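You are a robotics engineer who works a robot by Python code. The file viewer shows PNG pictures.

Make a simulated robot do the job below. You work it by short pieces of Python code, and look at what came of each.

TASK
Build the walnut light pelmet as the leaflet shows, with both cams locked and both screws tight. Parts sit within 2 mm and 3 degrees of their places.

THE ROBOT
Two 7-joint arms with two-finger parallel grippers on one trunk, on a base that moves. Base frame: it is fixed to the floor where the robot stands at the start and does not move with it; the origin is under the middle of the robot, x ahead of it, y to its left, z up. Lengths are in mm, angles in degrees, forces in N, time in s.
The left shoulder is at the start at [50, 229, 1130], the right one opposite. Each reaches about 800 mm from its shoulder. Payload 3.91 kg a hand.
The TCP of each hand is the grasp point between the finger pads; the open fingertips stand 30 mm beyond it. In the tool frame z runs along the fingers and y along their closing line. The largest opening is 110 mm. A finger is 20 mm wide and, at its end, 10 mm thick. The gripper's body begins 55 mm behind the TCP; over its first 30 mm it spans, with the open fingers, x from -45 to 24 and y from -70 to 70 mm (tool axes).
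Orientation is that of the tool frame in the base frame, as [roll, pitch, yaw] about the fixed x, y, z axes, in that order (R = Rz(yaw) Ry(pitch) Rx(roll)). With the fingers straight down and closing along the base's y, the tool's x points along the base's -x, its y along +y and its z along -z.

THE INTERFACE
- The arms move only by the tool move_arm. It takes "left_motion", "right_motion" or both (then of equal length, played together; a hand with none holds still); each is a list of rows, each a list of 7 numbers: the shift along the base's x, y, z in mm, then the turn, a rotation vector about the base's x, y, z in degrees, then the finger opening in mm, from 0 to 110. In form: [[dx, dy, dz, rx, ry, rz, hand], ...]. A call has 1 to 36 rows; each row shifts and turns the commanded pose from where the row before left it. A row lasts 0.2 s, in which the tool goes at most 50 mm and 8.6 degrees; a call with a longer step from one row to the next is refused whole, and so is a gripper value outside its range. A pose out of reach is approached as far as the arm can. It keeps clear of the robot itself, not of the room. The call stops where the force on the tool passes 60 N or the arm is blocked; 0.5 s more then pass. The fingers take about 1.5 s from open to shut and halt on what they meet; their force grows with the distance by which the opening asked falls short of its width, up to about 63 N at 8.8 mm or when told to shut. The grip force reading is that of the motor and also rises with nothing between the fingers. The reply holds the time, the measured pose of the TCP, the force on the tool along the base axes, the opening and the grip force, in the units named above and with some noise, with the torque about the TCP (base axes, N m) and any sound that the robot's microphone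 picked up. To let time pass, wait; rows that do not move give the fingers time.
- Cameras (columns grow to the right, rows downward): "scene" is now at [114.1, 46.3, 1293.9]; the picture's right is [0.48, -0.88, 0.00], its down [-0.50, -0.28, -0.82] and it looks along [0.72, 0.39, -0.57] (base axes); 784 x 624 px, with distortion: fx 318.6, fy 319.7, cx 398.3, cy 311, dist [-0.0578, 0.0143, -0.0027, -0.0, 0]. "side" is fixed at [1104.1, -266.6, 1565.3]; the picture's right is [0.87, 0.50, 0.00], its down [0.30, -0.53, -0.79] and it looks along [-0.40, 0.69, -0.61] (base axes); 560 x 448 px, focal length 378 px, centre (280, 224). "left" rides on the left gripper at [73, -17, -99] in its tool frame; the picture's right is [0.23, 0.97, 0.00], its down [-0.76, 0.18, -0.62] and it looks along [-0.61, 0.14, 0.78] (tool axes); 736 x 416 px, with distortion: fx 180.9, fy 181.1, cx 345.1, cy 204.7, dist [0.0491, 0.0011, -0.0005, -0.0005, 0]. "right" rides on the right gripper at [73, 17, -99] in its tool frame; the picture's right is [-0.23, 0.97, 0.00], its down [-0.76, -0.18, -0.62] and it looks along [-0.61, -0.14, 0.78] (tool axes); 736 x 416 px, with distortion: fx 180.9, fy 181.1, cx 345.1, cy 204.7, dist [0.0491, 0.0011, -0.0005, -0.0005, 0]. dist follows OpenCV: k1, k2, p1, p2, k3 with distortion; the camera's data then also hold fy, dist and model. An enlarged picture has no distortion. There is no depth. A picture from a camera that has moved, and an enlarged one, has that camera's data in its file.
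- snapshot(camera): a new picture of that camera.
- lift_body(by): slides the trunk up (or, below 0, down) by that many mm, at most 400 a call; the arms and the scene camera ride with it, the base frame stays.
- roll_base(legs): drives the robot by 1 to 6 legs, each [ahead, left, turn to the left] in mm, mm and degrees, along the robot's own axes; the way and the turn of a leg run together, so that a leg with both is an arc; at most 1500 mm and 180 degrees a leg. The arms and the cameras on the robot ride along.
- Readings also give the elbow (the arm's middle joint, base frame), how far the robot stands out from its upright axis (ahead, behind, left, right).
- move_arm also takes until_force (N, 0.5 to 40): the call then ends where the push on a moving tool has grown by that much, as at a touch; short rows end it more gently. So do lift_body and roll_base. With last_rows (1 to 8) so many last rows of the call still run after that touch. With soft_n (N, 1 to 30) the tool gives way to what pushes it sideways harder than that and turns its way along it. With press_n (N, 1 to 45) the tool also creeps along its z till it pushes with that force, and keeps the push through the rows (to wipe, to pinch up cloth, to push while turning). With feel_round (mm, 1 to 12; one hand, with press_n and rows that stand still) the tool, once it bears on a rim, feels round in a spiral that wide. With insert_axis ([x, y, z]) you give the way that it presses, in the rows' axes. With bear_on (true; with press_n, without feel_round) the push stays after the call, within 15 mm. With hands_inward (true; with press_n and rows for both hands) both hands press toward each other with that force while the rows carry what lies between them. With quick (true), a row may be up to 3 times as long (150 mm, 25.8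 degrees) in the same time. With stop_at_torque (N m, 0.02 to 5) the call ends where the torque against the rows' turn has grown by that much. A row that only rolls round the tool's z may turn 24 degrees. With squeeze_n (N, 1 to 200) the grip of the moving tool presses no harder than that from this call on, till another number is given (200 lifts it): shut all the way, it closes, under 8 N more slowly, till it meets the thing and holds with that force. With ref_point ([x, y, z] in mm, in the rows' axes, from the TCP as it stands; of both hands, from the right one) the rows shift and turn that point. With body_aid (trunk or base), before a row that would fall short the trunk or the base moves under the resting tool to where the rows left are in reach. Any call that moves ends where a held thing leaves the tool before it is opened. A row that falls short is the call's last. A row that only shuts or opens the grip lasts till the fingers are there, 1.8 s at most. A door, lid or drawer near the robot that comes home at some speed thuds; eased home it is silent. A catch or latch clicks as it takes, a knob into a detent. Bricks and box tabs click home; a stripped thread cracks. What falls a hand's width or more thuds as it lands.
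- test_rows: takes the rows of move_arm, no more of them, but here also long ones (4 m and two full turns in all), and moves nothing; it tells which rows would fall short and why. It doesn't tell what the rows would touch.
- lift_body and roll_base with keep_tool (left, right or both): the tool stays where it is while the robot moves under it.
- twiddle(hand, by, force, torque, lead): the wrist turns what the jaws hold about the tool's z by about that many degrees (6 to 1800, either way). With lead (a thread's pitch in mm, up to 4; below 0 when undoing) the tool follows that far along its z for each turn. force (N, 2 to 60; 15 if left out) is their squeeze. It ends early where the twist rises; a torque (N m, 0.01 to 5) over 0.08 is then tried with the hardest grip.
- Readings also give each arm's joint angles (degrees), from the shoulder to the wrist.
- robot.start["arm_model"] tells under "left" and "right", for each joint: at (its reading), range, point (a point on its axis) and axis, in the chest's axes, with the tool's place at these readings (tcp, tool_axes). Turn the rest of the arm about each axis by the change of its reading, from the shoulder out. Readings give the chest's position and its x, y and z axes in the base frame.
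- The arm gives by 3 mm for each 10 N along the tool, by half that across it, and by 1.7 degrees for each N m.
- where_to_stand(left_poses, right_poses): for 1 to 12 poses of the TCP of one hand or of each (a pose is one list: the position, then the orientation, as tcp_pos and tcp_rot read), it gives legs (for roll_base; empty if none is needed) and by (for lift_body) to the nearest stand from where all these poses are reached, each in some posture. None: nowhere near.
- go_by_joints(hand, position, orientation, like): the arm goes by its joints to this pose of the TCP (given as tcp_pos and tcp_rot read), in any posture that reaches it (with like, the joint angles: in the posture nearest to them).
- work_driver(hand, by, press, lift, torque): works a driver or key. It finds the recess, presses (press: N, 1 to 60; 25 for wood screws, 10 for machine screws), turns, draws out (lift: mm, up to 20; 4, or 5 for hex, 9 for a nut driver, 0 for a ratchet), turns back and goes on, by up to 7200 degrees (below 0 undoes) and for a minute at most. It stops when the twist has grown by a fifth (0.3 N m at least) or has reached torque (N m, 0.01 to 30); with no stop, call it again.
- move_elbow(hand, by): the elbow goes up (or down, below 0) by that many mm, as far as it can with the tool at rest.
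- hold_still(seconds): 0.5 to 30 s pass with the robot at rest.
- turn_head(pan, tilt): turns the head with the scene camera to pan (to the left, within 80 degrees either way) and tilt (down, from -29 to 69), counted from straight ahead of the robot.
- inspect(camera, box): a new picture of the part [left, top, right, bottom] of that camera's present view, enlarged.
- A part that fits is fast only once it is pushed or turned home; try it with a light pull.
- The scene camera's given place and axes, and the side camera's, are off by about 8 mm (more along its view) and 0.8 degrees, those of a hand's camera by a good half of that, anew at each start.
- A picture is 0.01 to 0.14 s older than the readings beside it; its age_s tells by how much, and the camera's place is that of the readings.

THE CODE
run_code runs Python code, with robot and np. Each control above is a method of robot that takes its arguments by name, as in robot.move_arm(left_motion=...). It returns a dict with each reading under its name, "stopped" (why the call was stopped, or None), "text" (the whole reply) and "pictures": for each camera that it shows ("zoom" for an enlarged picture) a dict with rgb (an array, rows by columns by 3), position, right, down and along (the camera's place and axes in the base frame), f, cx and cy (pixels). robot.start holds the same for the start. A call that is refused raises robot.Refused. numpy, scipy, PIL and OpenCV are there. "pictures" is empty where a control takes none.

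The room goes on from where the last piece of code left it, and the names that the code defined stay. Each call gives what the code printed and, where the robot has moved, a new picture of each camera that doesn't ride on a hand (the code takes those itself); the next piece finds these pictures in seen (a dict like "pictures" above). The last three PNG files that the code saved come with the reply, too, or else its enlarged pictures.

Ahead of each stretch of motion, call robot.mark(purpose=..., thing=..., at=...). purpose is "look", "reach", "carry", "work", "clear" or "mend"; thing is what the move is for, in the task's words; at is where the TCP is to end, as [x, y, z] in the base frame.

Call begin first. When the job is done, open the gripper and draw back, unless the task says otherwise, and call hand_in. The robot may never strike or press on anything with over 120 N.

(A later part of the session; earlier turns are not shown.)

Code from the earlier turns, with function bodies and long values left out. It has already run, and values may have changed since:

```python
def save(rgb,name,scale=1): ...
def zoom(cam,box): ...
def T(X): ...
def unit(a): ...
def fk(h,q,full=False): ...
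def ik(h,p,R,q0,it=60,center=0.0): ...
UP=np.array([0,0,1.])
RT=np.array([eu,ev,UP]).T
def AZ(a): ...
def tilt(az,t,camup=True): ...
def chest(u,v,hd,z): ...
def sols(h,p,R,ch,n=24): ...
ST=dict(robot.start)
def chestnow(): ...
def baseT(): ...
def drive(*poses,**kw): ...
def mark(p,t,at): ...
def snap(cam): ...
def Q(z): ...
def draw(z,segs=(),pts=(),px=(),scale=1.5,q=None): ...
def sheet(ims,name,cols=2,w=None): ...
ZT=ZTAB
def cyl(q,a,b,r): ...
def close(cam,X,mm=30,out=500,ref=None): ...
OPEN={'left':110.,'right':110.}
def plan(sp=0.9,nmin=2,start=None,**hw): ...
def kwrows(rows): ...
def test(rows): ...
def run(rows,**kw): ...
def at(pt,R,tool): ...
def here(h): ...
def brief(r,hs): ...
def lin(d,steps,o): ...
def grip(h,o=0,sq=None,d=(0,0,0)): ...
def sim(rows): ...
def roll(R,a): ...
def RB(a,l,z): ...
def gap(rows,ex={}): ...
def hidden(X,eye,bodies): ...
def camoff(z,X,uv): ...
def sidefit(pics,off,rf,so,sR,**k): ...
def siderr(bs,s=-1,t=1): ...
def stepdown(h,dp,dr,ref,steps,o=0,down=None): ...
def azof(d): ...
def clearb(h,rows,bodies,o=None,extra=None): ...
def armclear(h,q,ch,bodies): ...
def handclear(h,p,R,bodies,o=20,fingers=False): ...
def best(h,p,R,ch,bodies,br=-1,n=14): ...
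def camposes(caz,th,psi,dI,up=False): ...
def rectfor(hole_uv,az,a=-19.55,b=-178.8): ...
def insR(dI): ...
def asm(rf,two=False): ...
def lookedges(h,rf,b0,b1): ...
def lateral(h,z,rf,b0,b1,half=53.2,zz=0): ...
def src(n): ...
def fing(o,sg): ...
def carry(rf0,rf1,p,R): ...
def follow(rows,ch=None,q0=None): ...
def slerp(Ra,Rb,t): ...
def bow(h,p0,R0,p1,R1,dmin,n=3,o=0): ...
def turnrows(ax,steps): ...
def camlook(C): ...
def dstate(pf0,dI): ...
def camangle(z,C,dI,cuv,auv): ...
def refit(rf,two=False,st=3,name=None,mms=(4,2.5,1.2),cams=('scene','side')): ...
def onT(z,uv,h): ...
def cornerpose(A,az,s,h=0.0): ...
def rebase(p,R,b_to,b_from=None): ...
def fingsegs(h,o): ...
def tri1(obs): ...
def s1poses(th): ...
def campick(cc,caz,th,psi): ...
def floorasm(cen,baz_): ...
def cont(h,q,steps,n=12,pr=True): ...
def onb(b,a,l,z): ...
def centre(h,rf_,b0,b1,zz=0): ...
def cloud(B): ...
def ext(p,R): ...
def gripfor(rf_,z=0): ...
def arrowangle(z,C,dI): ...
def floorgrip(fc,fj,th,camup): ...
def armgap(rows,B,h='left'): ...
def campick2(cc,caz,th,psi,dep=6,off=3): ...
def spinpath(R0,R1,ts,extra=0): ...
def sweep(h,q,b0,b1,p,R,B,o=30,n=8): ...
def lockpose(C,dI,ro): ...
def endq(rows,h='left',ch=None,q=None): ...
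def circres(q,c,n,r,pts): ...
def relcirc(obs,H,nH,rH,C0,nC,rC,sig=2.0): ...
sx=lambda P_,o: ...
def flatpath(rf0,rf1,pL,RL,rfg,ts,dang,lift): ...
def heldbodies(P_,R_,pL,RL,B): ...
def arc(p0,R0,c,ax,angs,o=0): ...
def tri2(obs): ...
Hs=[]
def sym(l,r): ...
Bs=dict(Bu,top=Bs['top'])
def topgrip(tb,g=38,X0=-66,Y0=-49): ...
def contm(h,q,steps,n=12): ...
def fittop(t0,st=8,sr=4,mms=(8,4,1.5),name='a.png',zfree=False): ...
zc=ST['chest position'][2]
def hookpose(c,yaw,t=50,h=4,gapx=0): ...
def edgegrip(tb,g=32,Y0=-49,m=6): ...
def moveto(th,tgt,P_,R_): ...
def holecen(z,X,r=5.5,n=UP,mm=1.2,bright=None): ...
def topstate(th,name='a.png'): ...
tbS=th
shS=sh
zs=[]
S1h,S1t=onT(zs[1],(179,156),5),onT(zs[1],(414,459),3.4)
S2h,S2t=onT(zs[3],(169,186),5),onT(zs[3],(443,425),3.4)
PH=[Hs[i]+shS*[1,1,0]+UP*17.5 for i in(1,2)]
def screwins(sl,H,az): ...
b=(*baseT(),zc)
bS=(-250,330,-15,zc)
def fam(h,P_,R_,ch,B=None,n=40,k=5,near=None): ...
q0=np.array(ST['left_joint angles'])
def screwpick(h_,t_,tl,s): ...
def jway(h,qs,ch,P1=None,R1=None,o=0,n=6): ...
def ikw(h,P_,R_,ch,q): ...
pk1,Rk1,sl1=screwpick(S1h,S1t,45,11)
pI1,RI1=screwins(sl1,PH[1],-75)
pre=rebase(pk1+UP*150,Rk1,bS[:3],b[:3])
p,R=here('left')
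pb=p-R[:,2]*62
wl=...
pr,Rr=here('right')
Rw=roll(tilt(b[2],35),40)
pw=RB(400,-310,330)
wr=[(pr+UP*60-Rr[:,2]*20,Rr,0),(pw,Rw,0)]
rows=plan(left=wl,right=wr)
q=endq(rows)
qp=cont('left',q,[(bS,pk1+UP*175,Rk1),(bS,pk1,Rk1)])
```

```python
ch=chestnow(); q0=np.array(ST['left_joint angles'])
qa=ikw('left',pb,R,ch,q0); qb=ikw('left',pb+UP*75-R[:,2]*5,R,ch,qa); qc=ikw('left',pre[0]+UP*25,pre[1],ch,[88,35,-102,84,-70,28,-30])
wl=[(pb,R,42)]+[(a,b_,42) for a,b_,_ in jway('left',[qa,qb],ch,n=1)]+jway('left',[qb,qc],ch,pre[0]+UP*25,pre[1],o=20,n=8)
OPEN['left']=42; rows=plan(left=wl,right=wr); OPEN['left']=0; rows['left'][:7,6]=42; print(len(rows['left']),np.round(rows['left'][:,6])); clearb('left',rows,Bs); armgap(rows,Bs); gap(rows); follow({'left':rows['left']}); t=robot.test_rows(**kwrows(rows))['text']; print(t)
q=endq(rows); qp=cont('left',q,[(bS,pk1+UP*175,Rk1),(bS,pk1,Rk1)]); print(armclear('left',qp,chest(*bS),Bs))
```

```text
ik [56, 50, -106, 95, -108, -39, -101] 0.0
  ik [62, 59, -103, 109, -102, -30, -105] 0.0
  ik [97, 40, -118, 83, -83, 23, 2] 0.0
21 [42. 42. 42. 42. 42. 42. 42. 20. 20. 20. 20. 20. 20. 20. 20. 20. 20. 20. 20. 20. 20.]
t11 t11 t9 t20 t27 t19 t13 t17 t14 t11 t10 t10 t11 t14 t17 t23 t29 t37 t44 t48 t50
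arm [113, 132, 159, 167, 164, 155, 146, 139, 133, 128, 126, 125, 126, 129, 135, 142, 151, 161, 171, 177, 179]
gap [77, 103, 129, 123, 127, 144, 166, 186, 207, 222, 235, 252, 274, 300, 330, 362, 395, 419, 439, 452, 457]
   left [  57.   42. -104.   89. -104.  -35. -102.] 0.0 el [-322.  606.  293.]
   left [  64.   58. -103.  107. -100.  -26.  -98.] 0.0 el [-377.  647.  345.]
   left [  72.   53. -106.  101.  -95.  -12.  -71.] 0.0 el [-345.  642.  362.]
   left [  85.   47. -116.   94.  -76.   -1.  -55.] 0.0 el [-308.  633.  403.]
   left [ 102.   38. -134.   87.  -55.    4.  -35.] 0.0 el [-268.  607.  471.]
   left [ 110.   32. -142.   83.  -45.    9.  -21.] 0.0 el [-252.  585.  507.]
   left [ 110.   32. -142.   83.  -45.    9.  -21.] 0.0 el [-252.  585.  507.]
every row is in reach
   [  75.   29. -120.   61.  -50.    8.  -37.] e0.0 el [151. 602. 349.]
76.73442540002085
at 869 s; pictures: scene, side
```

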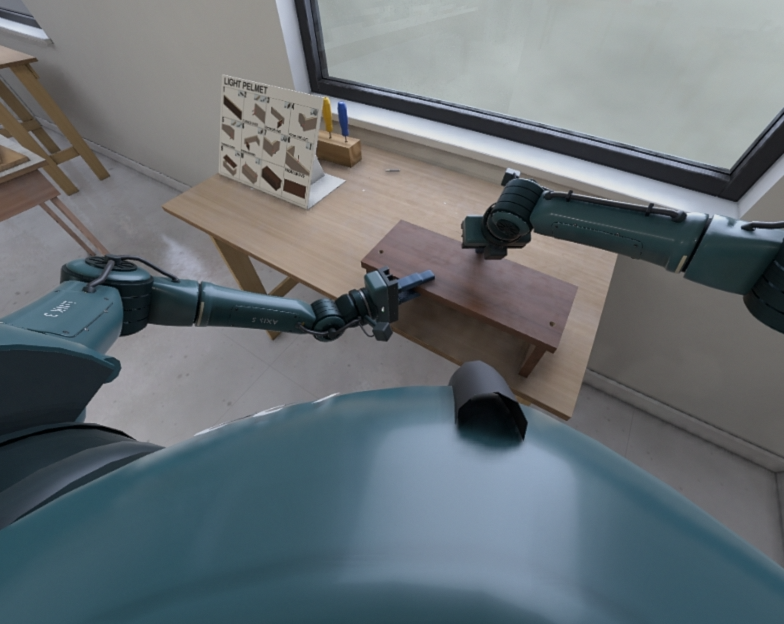

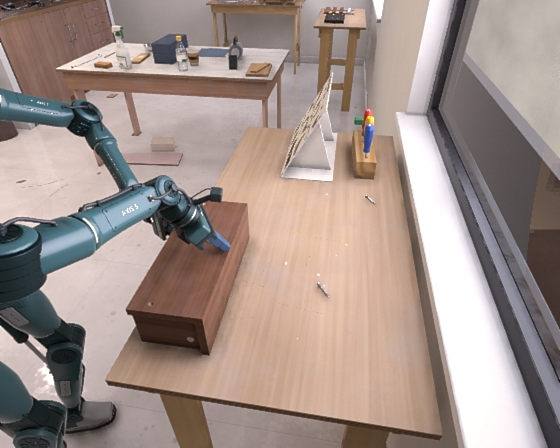

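```python
mark('clear','top board',p-R[:,2]*75)
r=grip('left',42)
p,R=here('left'); pr,Rr=here('right')
r=run({'left':lin(-R[:,2],[8,20,24,16,7],42),'right':lin(UP-Rr[:,2]*0.3,[8,18,22,16,8],0)})
p,R=here('left'); q0=np.array(ST['left_joint angles']); ch=chestnow()
qb=ikw('left',p+UP*115,R,ch,q0); qc=ikw('left',pre[0]+UP*45,pre[1],ch,[88,35,-102,84,-70,28,-30])
wl=[(p+UP*60,R,42)]+jway('left',[qb,qc],ch,pre[0]+UP*45,pre[1],o=20,n=8)
rows=plan(left=wl,right=[(pw,Rw,0)]); rows['left'][:6,6]=42; clearb('left',rows,Bs); armgap(rows,Bs); gap(rows); follow({'left':rows['left']}); t=robot.test_rows(**kwrows(rows))['text']; print(t)
th,sh,hb=topstate(tbS)
```

```text
left T [ 42.3  358.33 114.52] read-cam [-0.84 -1.35 -1.17] F [0.22 0.56 0.5 ] M [0.02 0.02 0.  ] open 42.0 grip 0.0 q [56.5, 40.8, -103.7, 87.7, -104.3, -35.3, -101.7]
  t 870.8 stopped None chest z 1270.7 ['left_mean force: [-0.2, -0.1, 0.14]', 'right_mean force: [-0.01, 0.0, 4.03]', "left joints allow a turn about the tool's z of: [110.0, -270.0]", 'stops so far: 3']
  left T [-20.19 398.59 112.18] read-cam [-1.2  -1.19  0.37] F [-0.09 -0.5  -0.7 ] M [0.   0.01 0.01] open 42.0 grip 0.0 q [55.1, 52.2, -106.6, 96.0, -109.9, -39.6, -99.7]
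  right T [161.53 277.65 224.95] read-cam [0.33 0.65 0.4 ] F [0.14 0.37 0.2 ] M [0.   0.01 0.  ] open 0.0 grip 46.4 q [88.0, 21.4, -95.7, 84.3, 60.8, -63.5, -121.7]
  t 872.3 stopped None chest z 1270.9 ["left joints allow a turn about the tool's z of: [100.0, -270.0]", "right joints allow a turn about the tool's z of: [350.0, -50.0]", 'stops so far: 3']
  ik [64, 63, -100, 114, -99, -25, -105] 0.0
  ik [99, 41, -117, 84, -82, 25, 2] 0.0
t20 t18 t29 t44 t48 t42 t46 t41 t38 t36 t36 t37 t40 t44 t50 t57 t64 t68 t70
arm [168, 169, 172, 172, 170, 163, 156, 152, 149, 147, 148, 151, 155, 162, 171, 181, 191, 197, 199]
gap [169, 159, 148, 152, 166, 189, 215, 234, 245, 260, 280, 304, 332, 363, 391, 414, 435, 448, 452]
   left [  56.   53. -106.   97. -109.  -38. -100.] 0.0 el [-369.  634.  313.]
   left [  66.   60. -102.  110.  -99.  -21.  -94.] 0.0 el [-385.  653.  357.]
   left [  73.   57. -103.  106.  -94.   -9.  -74.] 0.0 el [-362.  650.  371.]
   left [  83.   52. -111.   99.  -77.   -1.  -64.] 0.0 el [-330.  643.  400.]
   left [  99.   44. -127.   93.  -60.    2.  -50.] 0.0 el [-292.  625.  454.]
   left [ 109.   35. -139.   87.  -46.    7.  -32.] 0.0 el [-265.  598.  502.]
   left [ 113.   31. -144.   84.  -40.   10.  -23.] 0.0 el [-255.  582.  524.]
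   left [ 113.   31. -144.   84.  -40.   10.  -23.] 0.0 el [-255.  582.  524.]
every row is in reach
edges 49 rms mm 0.1533594197693853
  top moved [-0.02  0.03 -0.05 -0.02 -0.01 -0.01] +- [0.2  0.23 0.25 0.03 0.06 0.03]
  front moved [-0.49 -0.12 -0.39  0.1  -0.01 -0.01] +- [0.22 0.34 0.47 0.07 0.06 0.03]
  side moved [-0.25 -0.08 -0.03 -0.02  0.    0.04] +- [0.22 0.25 0.31 0.09 0.08 0.09]
  cams [[0.3, 0.6, -0.7], [0.0, -0.0, 0.2], [0.1, -0.1, 0.0], [0.1, 0.6, -0.5]]
assembly shift [-0.37 -0.1  -0.21]
   dowel [0.15 0.33 0.48]
   left [ 0.12 -0.    0.41]
   right [ 0.15  0.03 -0.28]
  turn [0.12 0.   0.  ]
at 872 s; pictures: scene, side, a.png
```

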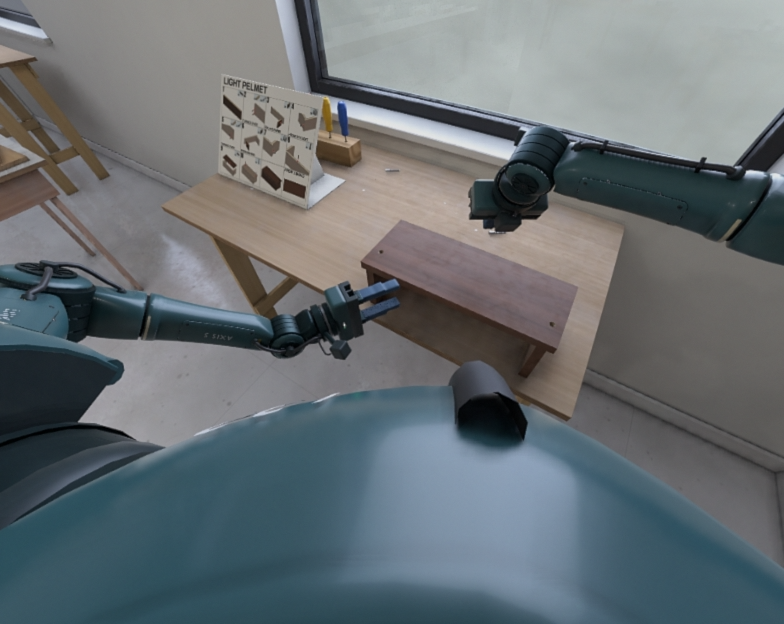

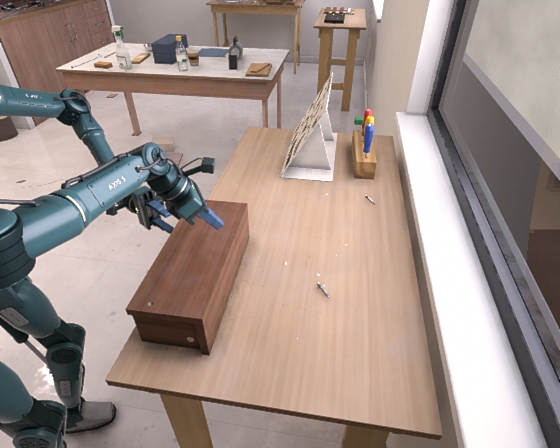

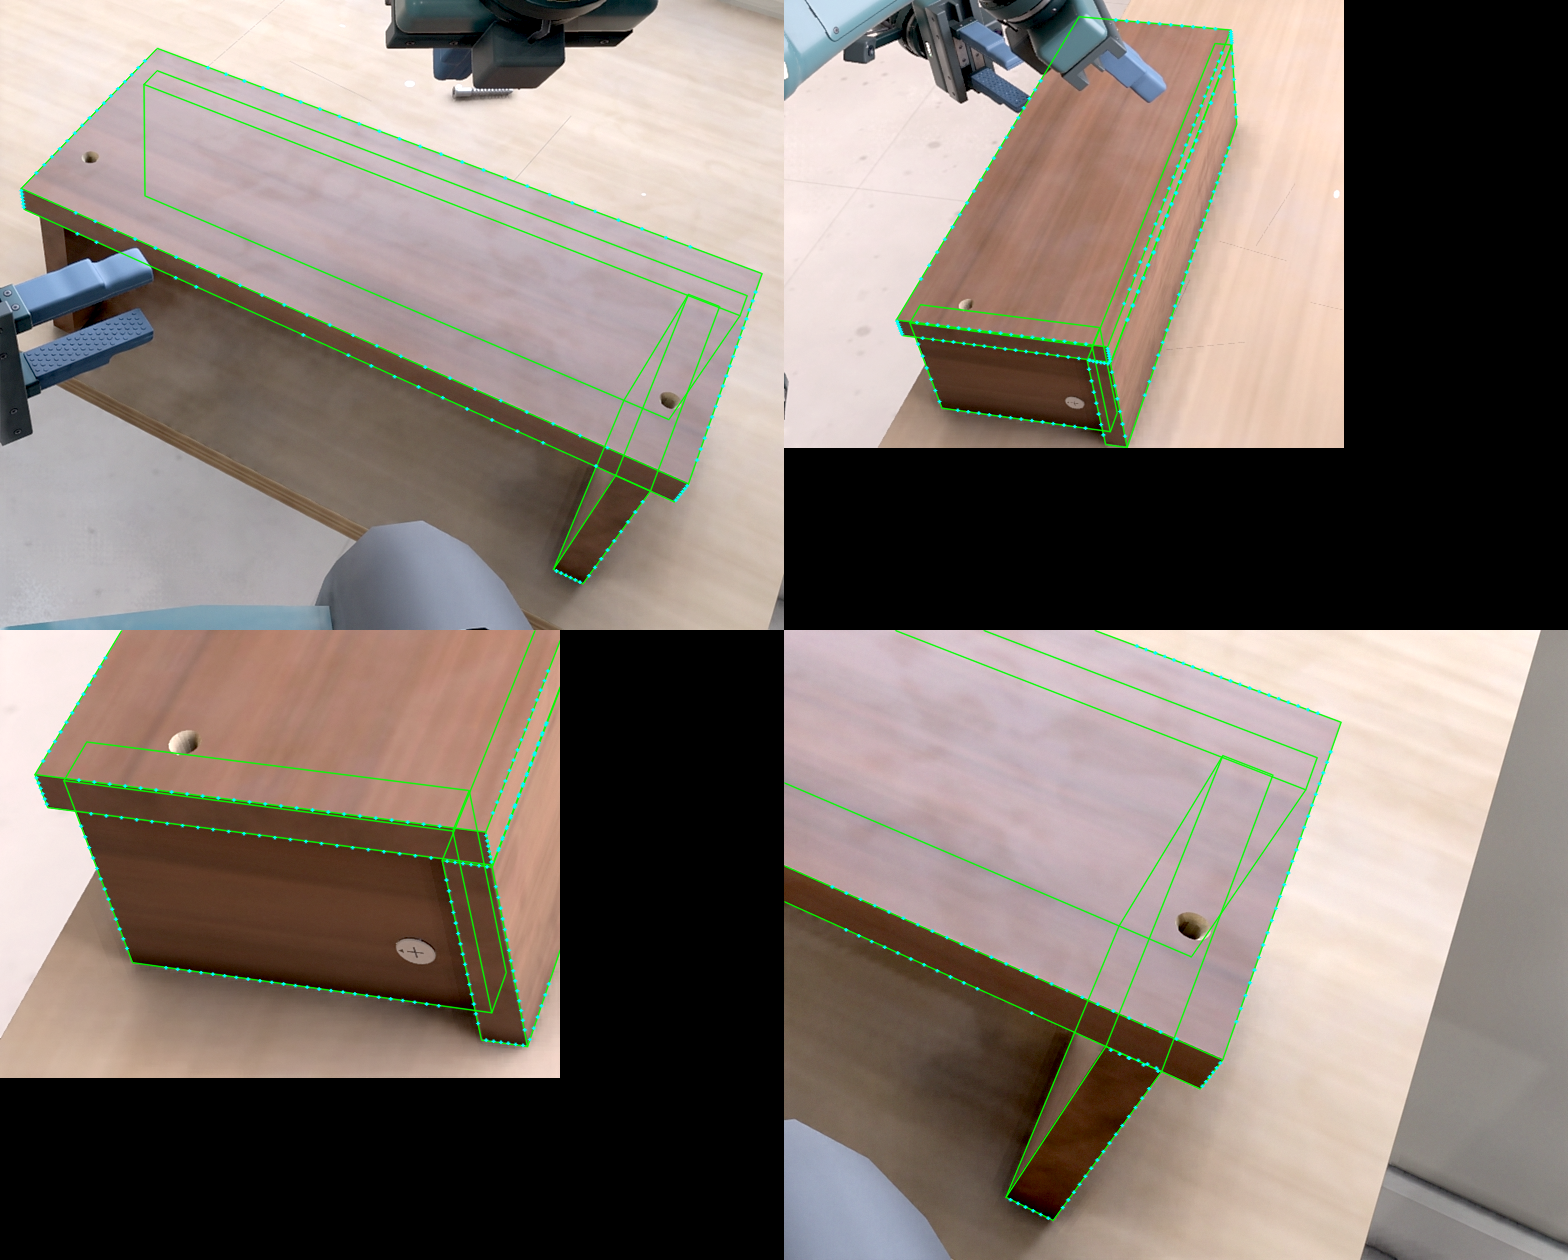

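```python
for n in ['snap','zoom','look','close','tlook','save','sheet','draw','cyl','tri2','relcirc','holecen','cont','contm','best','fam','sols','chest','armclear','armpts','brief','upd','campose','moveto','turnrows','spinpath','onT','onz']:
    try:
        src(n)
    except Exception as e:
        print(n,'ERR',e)
print({h:np.round(r,1).shape for h,r in rows.items()})
print(baseT(),bS,T(pk1),np.round(RT.T@Rk1,2),sl1)
print(T(pI1),np.round(RT.T@RI1,2))
print(ST['left_joint angles'],ST['right_joint angles'])
for h in rows:
    print(h,[np.round(T(p)).tolist() for p,R in sim(rows)[h]][::2])
s=snap('scene'); s2=snap('side')
```

```text
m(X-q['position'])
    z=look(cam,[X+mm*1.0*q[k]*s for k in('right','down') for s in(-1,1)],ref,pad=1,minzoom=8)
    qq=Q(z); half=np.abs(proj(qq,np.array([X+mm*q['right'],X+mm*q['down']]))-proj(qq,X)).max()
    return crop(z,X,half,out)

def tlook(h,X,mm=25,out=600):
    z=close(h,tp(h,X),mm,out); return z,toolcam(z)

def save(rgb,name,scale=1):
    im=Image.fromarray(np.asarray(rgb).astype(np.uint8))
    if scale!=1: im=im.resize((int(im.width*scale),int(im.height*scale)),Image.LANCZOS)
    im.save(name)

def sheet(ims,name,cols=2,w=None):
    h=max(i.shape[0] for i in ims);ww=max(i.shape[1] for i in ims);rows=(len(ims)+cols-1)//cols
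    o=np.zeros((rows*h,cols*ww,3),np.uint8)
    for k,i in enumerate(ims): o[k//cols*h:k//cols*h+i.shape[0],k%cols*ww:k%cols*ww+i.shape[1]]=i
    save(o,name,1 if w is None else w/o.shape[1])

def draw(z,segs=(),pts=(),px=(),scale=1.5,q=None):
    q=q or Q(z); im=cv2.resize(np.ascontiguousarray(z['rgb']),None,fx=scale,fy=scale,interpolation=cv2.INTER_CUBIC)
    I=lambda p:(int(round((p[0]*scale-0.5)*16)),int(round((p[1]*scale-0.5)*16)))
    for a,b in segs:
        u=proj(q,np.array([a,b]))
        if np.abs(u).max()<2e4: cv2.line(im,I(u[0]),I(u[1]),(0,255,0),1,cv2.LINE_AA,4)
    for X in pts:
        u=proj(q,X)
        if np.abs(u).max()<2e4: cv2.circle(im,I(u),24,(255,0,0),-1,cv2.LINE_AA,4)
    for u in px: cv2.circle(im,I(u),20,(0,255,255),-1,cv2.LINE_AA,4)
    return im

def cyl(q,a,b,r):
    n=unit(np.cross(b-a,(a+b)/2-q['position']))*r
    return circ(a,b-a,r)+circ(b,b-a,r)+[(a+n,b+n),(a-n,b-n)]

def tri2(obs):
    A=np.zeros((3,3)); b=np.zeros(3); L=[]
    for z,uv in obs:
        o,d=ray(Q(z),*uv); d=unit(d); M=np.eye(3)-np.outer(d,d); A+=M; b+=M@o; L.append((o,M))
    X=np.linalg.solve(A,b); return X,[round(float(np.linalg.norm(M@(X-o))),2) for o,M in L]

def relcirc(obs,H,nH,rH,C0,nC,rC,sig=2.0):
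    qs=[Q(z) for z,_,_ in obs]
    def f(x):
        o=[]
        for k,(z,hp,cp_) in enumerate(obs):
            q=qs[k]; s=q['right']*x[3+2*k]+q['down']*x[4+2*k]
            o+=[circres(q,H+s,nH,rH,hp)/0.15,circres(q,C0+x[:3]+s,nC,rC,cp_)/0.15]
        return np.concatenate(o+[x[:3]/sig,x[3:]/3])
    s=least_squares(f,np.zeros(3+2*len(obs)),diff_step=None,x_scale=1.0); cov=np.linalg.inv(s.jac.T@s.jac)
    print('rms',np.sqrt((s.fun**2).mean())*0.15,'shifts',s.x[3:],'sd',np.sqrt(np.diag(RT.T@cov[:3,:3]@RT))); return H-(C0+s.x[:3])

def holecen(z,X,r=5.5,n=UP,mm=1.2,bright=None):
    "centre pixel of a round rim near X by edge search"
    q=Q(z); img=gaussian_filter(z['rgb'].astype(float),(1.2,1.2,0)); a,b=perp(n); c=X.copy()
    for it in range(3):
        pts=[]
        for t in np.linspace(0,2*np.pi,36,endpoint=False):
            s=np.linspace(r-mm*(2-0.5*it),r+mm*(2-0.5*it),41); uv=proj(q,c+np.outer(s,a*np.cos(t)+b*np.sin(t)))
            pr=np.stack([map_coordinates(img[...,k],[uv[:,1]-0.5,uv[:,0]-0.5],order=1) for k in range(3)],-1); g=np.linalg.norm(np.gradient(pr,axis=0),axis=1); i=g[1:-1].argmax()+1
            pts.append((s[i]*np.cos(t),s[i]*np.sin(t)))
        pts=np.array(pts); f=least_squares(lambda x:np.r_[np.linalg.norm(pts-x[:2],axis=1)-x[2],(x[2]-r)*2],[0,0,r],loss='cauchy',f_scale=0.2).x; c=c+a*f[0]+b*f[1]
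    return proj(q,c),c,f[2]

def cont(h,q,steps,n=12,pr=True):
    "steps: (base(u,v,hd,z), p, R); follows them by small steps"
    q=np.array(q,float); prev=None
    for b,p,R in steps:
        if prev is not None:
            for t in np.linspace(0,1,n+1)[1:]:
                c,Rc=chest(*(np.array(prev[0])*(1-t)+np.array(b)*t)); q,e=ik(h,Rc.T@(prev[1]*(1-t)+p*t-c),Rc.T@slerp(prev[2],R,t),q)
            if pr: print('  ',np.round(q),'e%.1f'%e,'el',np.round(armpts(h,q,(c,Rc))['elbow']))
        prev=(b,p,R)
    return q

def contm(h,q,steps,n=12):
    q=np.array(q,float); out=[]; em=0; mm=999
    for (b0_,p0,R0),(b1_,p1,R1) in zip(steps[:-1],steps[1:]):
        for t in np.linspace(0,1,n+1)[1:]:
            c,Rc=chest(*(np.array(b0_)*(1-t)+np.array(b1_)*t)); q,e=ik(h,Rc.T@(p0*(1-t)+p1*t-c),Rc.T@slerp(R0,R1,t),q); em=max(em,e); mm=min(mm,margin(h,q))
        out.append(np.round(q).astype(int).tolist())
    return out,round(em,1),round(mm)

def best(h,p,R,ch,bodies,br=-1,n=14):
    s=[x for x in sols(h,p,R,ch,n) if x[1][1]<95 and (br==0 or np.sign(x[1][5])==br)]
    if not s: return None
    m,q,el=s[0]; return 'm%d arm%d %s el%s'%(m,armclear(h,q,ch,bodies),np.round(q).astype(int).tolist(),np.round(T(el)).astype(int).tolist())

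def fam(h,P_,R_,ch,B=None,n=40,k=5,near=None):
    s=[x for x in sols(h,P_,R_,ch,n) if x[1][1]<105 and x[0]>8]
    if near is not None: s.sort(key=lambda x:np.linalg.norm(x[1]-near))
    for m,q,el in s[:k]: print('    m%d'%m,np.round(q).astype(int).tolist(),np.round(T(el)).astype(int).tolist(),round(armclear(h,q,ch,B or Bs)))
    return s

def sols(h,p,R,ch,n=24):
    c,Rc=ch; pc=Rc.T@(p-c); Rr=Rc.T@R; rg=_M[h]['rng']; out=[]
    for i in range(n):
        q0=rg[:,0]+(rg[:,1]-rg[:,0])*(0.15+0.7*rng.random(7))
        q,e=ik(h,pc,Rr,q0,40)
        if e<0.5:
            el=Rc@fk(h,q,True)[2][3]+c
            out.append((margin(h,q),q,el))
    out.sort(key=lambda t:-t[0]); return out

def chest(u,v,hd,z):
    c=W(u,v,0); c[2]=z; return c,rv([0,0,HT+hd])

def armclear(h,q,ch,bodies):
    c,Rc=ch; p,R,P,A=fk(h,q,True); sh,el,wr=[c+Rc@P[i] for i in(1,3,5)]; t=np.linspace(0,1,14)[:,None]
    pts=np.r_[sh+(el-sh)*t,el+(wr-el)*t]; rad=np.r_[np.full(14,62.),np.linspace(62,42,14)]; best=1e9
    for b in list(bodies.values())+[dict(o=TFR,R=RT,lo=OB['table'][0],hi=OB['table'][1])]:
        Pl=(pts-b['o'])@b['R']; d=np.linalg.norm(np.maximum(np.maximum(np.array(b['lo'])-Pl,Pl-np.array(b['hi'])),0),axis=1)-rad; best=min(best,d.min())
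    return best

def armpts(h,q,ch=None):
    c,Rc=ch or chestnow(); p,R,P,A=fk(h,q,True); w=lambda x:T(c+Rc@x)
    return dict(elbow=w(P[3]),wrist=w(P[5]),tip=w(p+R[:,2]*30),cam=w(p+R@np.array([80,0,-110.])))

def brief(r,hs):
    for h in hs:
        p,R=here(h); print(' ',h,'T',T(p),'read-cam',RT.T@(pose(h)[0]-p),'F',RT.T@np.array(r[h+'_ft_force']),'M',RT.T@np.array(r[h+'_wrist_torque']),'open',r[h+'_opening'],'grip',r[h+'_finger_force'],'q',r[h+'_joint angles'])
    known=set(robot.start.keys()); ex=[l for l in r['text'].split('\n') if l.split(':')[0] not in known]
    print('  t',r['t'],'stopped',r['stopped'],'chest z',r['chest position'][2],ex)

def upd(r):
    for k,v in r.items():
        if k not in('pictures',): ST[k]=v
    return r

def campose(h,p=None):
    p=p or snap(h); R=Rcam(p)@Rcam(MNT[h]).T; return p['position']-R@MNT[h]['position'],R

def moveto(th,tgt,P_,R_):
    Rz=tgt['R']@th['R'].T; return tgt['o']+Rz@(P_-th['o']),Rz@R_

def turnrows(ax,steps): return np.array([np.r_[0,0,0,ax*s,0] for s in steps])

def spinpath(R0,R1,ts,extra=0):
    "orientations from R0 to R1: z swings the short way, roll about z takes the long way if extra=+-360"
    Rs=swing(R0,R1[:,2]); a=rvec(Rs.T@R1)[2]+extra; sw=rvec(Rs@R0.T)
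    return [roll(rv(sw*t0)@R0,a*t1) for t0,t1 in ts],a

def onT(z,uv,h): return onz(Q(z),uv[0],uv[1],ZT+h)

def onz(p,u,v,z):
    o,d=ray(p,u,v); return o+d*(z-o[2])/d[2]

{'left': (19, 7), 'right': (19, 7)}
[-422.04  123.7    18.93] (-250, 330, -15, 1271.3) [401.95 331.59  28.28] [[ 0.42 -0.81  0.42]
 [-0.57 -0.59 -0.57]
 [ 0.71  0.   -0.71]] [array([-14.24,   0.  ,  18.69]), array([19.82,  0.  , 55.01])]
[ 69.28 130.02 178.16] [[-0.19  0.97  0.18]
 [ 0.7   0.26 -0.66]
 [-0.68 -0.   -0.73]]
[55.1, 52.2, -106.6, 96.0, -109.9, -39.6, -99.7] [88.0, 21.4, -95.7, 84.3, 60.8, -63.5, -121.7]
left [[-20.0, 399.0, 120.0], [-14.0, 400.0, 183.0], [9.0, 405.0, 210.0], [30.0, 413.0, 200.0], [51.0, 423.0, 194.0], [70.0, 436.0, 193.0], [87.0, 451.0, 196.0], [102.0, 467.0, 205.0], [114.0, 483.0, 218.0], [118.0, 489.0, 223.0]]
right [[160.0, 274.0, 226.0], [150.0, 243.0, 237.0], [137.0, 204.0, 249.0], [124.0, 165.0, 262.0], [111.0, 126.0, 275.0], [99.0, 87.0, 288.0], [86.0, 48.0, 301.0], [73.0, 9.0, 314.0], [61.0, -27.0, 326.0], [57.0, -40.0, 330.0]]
at 872 s; pictures: none, as the robot has not moved
```

```python
import os,glob
print(sorted(glob.glob('*.png'),key=os.path.getmtime)[:40])
save(s['rgb'],'a.png',1.5); save(s2['rgb'],'b.png',2)
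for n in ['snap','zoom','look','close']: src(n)
```

```text
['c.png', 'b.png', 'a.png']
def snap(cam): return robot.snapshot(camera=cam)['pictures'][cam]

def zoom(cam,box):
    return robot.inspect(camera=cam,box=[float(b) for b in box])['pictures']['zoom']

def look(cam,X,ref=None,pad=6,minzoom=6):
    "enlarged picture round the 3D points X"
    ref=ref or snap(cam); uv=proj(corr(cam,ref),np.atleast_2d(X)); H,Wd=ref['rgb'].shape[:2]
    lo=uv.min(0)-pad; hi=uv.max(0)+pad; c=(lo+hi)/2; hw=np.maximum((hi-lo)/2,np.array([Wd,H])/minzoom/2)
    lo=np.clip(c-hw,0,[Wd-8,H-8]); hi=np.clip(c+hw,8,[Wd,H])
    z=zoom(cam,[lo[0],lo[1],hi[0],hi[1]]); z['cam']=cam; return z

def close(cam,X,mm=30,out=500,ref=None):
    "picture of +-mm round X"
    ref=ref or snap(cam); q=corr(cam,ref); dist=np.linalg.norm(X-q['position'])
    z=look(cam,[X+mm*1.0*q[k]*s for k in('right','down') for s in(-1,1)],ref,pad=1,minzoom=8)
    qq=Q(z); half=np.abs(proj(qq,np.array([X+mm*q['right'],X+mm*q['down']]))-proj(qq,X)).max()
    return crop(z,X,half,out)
at 872 s; pictures: a.png, b.png
```

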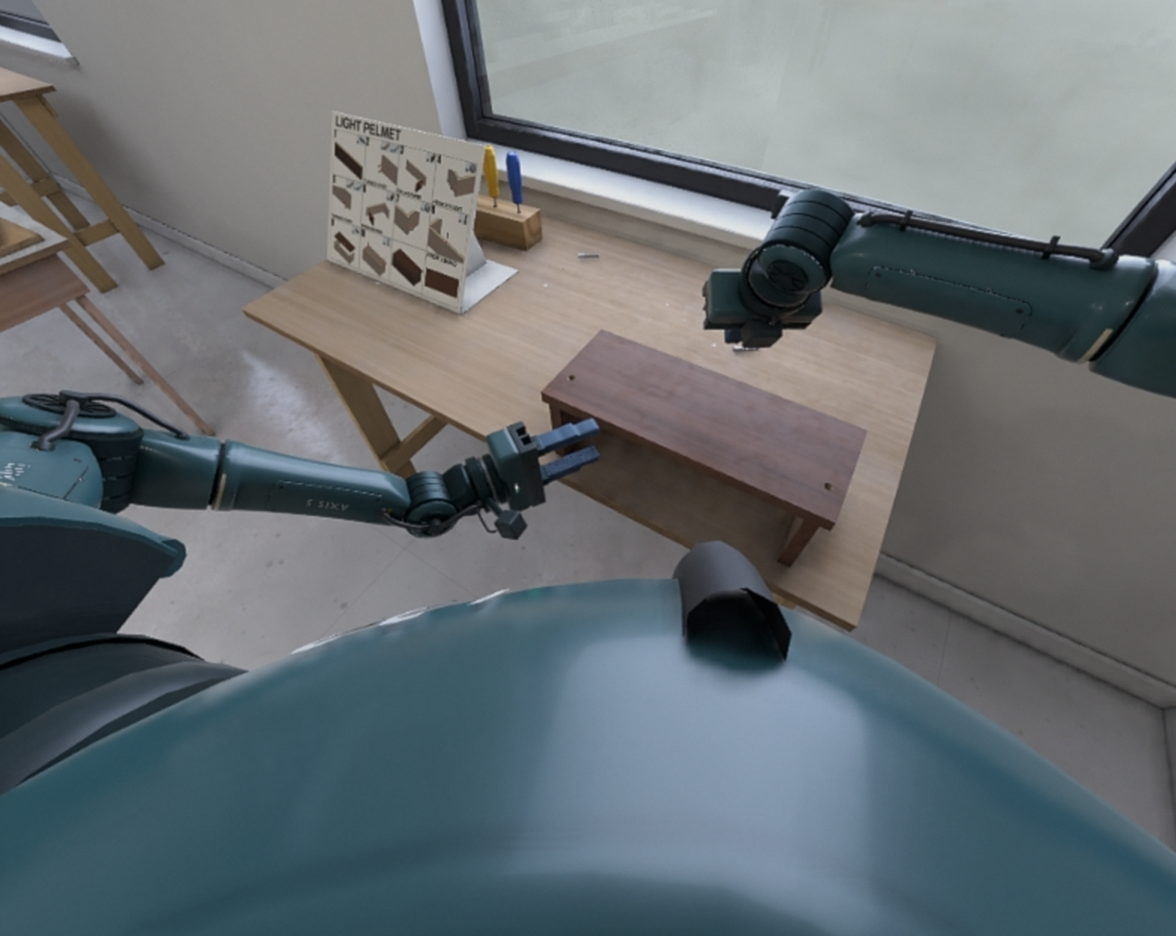

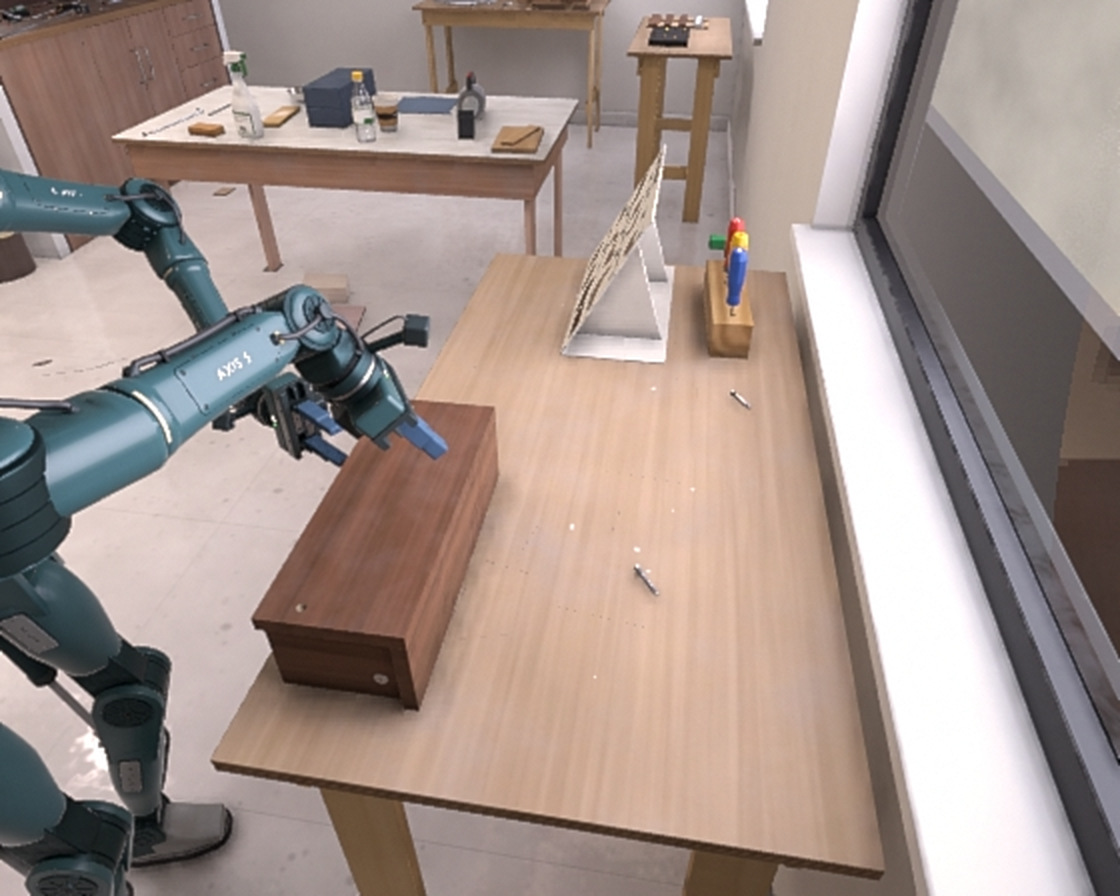

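```python
z=zoom('scene',[210,68,340,215]); save(z['rgb'],'a.png',1.6)
test(rows); follow(rows)
clearb('left',rows,Bs); clearb('right',rows,Bs); armgap(rows,Bs,'left'); armgap(rows,Bs,'right')
print(np.round(rows['left'],1))
print(list(Bs.keys()))
print([ (np.round(T(x[0])) if isinstance(x,tuple) else np.round(T(x))) for x in [pre[0]]])
```

```text
test(19 rows): every row is in reach
   left [  56.   53. -106.   97. -109.  -38. -100.] 0.0 el [-369.  634.  313.]
   left [  66.   60. -102.  110.  -99.  -21.  -94.] 0.0 el [-385.  653.  357.]
   left [  73.   57. -103.  106.  -94.   -9.  -74.] 0.0 el [-362.  650.  371.]
   left [  83.   52. -111.   99.  -77.   -1.  -64.] 0.0 el [-330.  643.  400.]
   left [  99.   44. -127.   93.  -60.    2.  -50.] 0.0 el [-292.  625.  454.]
   left [ 109.   35. -139.   87.  -46.    7.  -32.] 0.0 el [-265.  598.  502.]
   left [ 113.   31. -144.   84.  -40.   10.  -23.] 0.0 el [-255.  582.  524.]
   left [ 113.   31. -144.   84.  -40.   10.  -23.] 0.0 el [-255.  582.  524.]
   right [  88.   22.  -96.   85.   61.  -64. -121.] 0.0 el [ 11. -74. 419.]
   right [  89.   32.  -94.   98.   59.  -67. -110.] 0.0 el [   7. -126.  425.]
   right [  90.   43.  -93.  111.   59.  -71. -100.] 0.0 el [  -8. -183.  431.]
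   right [ 92.  54. -90. 121.  60. -74. -93.] 0.0 el [ -34. -238.  436.]
   right [ 93.  66. -88. 129.  63. -76. -88.] 0.0 el [ -73. -289.  439.]
   right [ 96.  78. -85. 135.  69. -77. -86.] 0.0 el [-125. -333.  440.]
   right [ 97.  85. -84. 137.  72. -77. -86.] 0.0 el [-155. -351.  438.]
   right [ 97.  85. -84. 137.  72. -77. -86.] 0.0 el [-155. -351.  438.]
t20 t18 t29 t44 t48 t42 t46 t41 t38 t36 t36 t37 t40 t44 t50 t57 t64 t68 t70
t71 t74 t81 t87 t93 t99 t106 t112 t118 t125 t131 t139 t150 t161 t174 t187 t199 t207 t210
arm [168, 169, 172, 172, 170, 163, 156, 152, 149, 147, 148, 151, 155, 162, 171, 181, 191, 197, 199]
arm [219, 222, 228, 234, 241, 246, 252, 259, 266, 274, 282, 292, 303, 315, 327, 341, 352, 359, 362]
[[ 0.   0.   8.1  0.   0.   0.  42. ]
 [ 0.   0.  24.2 -0.   0.   0.  42. ]
 [ 5.1  3.3 38.7 -2.9  2.2  0.1 42. ]
 [ 9.9  6.4 20.7 -5.7  4.3  0.2 42. ]
 [ 9.4  6.9  5.9 -5.7  4.4  0.6 42. ]
 [ 9.   7.3 -5.1 -5.6  4.4  1.1 42. ]
 [ 8.4  7.8 -4.5 -5.5  4.3  1.6 20. ]
 [ 7.9  8.3 -3.6 -5.4  4.3  2.  20. ]
 [ 7.3  8.8 -2.4 -5.3  4.2  2.5 20. ]
 [ 6.8  9.1 -1.3 -5.1  4.1  2.9 20. ]
 [ 6.2  9.6 -0.  -4.9  3.9  3.4 20. ]
 [ 5.6  9.9  1.1 -4.8  3.8  3.8 20. ]
 [ 5.  10.1  2.5 -4.6  3.6  4.2 20. ]
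 [ 4.4 10.3  3.8 -4.4  3.3  4.6 20. ]
 [ 3.8 10.4  5.1 -4.1  3.1  5.  20. ]
 [ 3.2 10.4  6.4 -3.9  2.8  5.3 20. ]
 [ 2.2  8.6  6.3 -3.1  2.2  4.6 20. ]
 [ 1.3  5.2  3.9 -1.8  1.3  2.8 20. ]
 [ 0.4  1.7  1.3 -0.6  0.4  0.9 20. ]]
['front', 'side', 'side2', 'top', 'leaf', 'leaf2', 'leaf3', 'xrack', 'xT', 'xred', 'xblue', 'xsill', 'xyel']
[array([118., 489., 178.])]
at 872 s; pictures: scene, side, a.png
```

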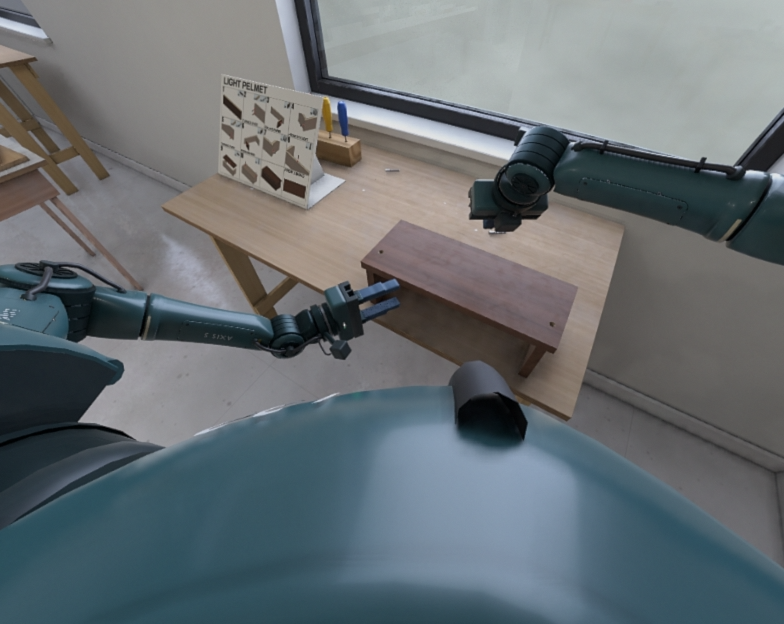

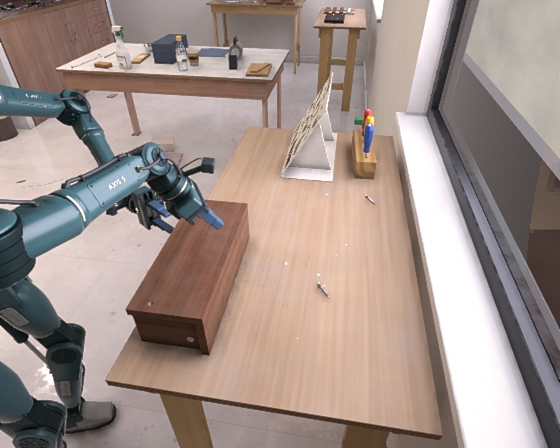

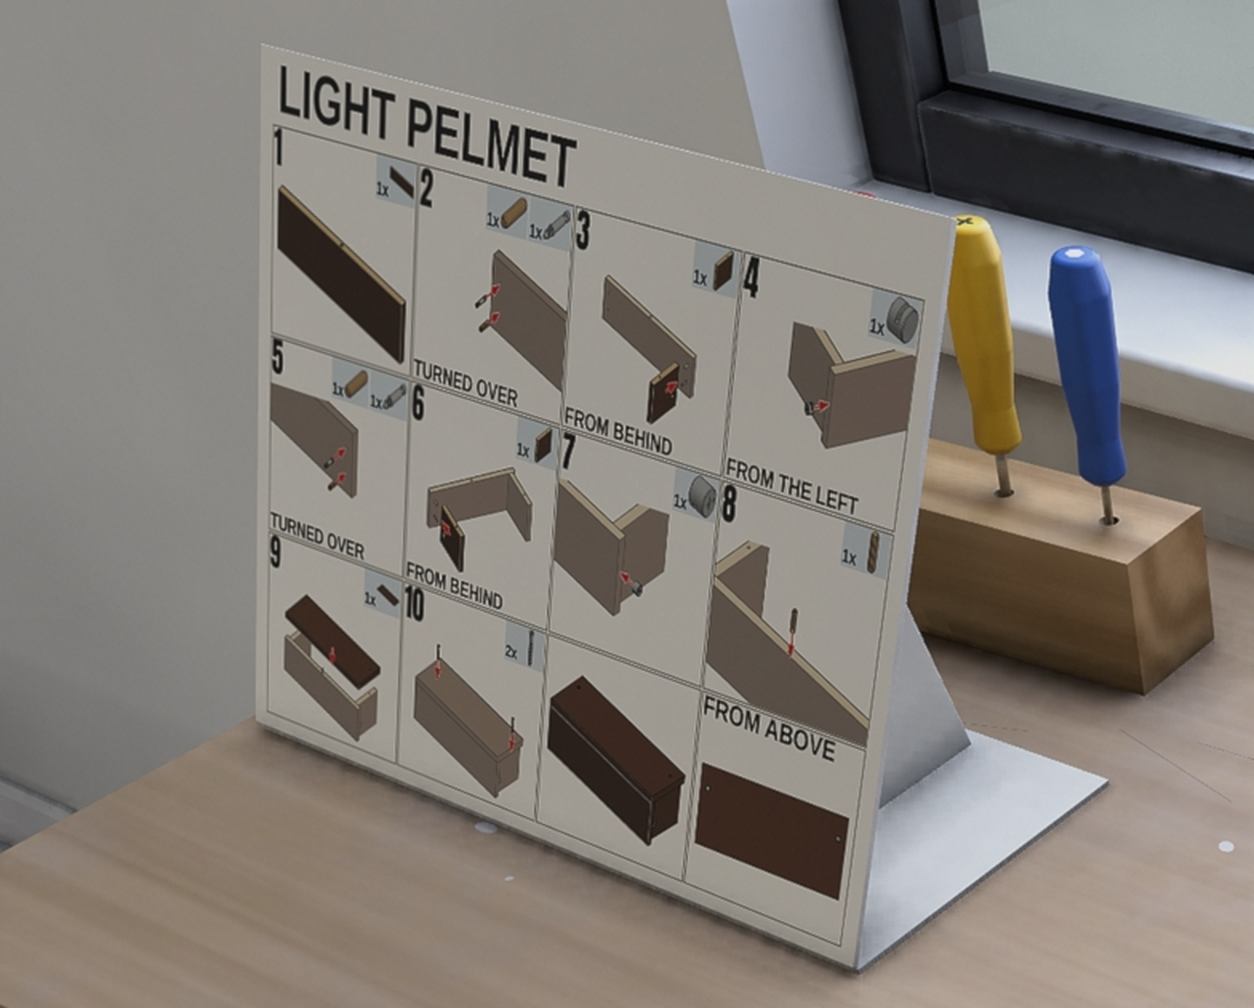

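```python
mark('reach','first screw',pk1)
r=run(rows)
if not r['stopped']:
    r=drive(bS[:3]); brief(r,['left','right'])
```

```text
left T [119.54 489.44 223.92] read-cam [-3.25 -3.16  0.43] F [ 0.31 -0.87  0.1 ] M [-0.02  0.02  0.02] open 19.7 grip 0.0 q [113.7, 31.0, -143.9, 84.4, -39.3, 10.2, -24.2]
  right T [ 54.65 -39.76 329.98] read-cam [ 1.27 -0.16 -1.12] F [ 0.22 -1.37 -0.4 ] M [ 0.02 -0.02  0.  ] open 0.0 grip 47.1 q [95.8, 85.0, -82.6, 137.7, 72.1, -77.6, -85.6]
  t 876.6 stopped None chest z 1270.9 ["left joints allow a turn about the tool's z of: [170.0, -210.0]", "right joints allow a turn about the tool's z of: [250.0, -80.0]", 'stops so far: 3']
drive [[182. 203. -34.]] -> [-250.41  331.55  -14.87] None
  left T [400.49 330.69 224.79] read-cam [0.27 1.8  0.77] F [-0.57 -0.1  -0.3 ] M [ 0.02 -0.03 -0.01] open 19.7 grip 0.0 q [113.6, 31.1, -143.9, 84.4, -39.4, 10.2, -24.3]
  right T [ 54.26 -72.59 328.56] read-cam [-0.6   0.52 -0.01] F [-0.74 -0.25 -0.3 ] M [ 0.03  0.01 -0.01] open 0.0 grip 46.8 q [95.7, 85.0, -82.7, 137.6, 72.0, -77.5, -85.6]
  t 879.1 stopped None chest z 1271.5 ['stops so far: 3']
at 879 s; pictures: scene, side
```

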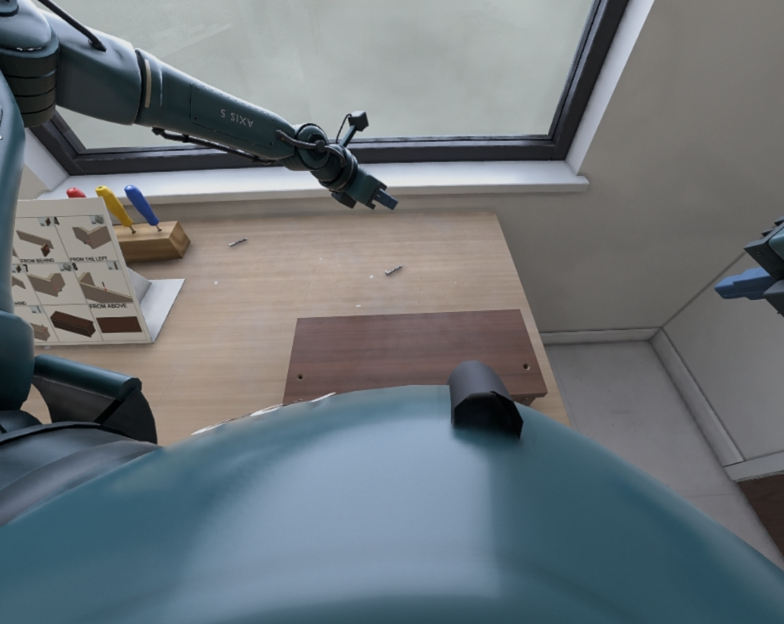

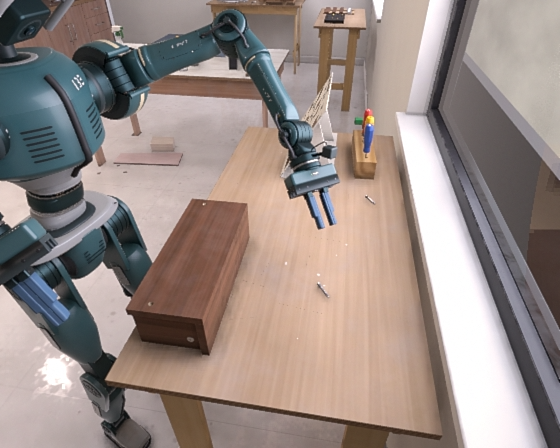

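```python
ims=[]
for cam in ['scene','side']:
    z=close(cam,(S1h+S1t)/2,40,500); q=Q(z); ims.append(draw(z,cyl(q,S1h,S1t,3.5),scale=1.2))
sheet(ims,'a.png')
rows=plan(0.9,left=[(pk1+UP*14,Rk1,20)]); test(rows); follow(rows); clearb('left',rows,Bs); armgap(rows,Bs)
print(T(S1h),T(S1t))
```

```text
test(8 rows): every row is in reach
   left [ 113.   31. -144.   84.  -39.    9.  -24.] 0.0 el [146. 616. 522.]
   left [ 110.   31. -143.   83.  -40.    8.  -25.] 0.0 el [151. 614. 508.]
   left [ 104.   30. -141.   81.  -41.    6.  -27.] 0.0 el [157. 610. 482.]
   left [  98.   30. -139.   77.  -42.    5.  -29.] 0.0 el [161. 608. 453.]
   left [  91.   30. -135.   73.  -43.    4.  -32.] 0.0 el [163. 606. 422.]
   left [  85.   30. -130.   68.  -44.    5.  -35.] 0.0 el [161. 604. 393.]
   left [  81.   30. -126.   65.  -45.    5.  -37.] 0.0 el [158. 603. 375.]
   left [  79.   29. -125.   64.  -45.    6.  -38.] 0.0 el [157. 602. 368.]
   left [  79.   29. -125.   64.  -45.    6.  -38.] 0.0 el [157. 602. 368.]
t176 t164 t134 t100 t65 t36 t19 t14
arm [221, 203, 176, 150, 126, 106, 93, 89]
[403.8  329.05   5.  ] [433.15 288.85   3.4 ]
at 879 s; pictures: scene, side, a.png
```

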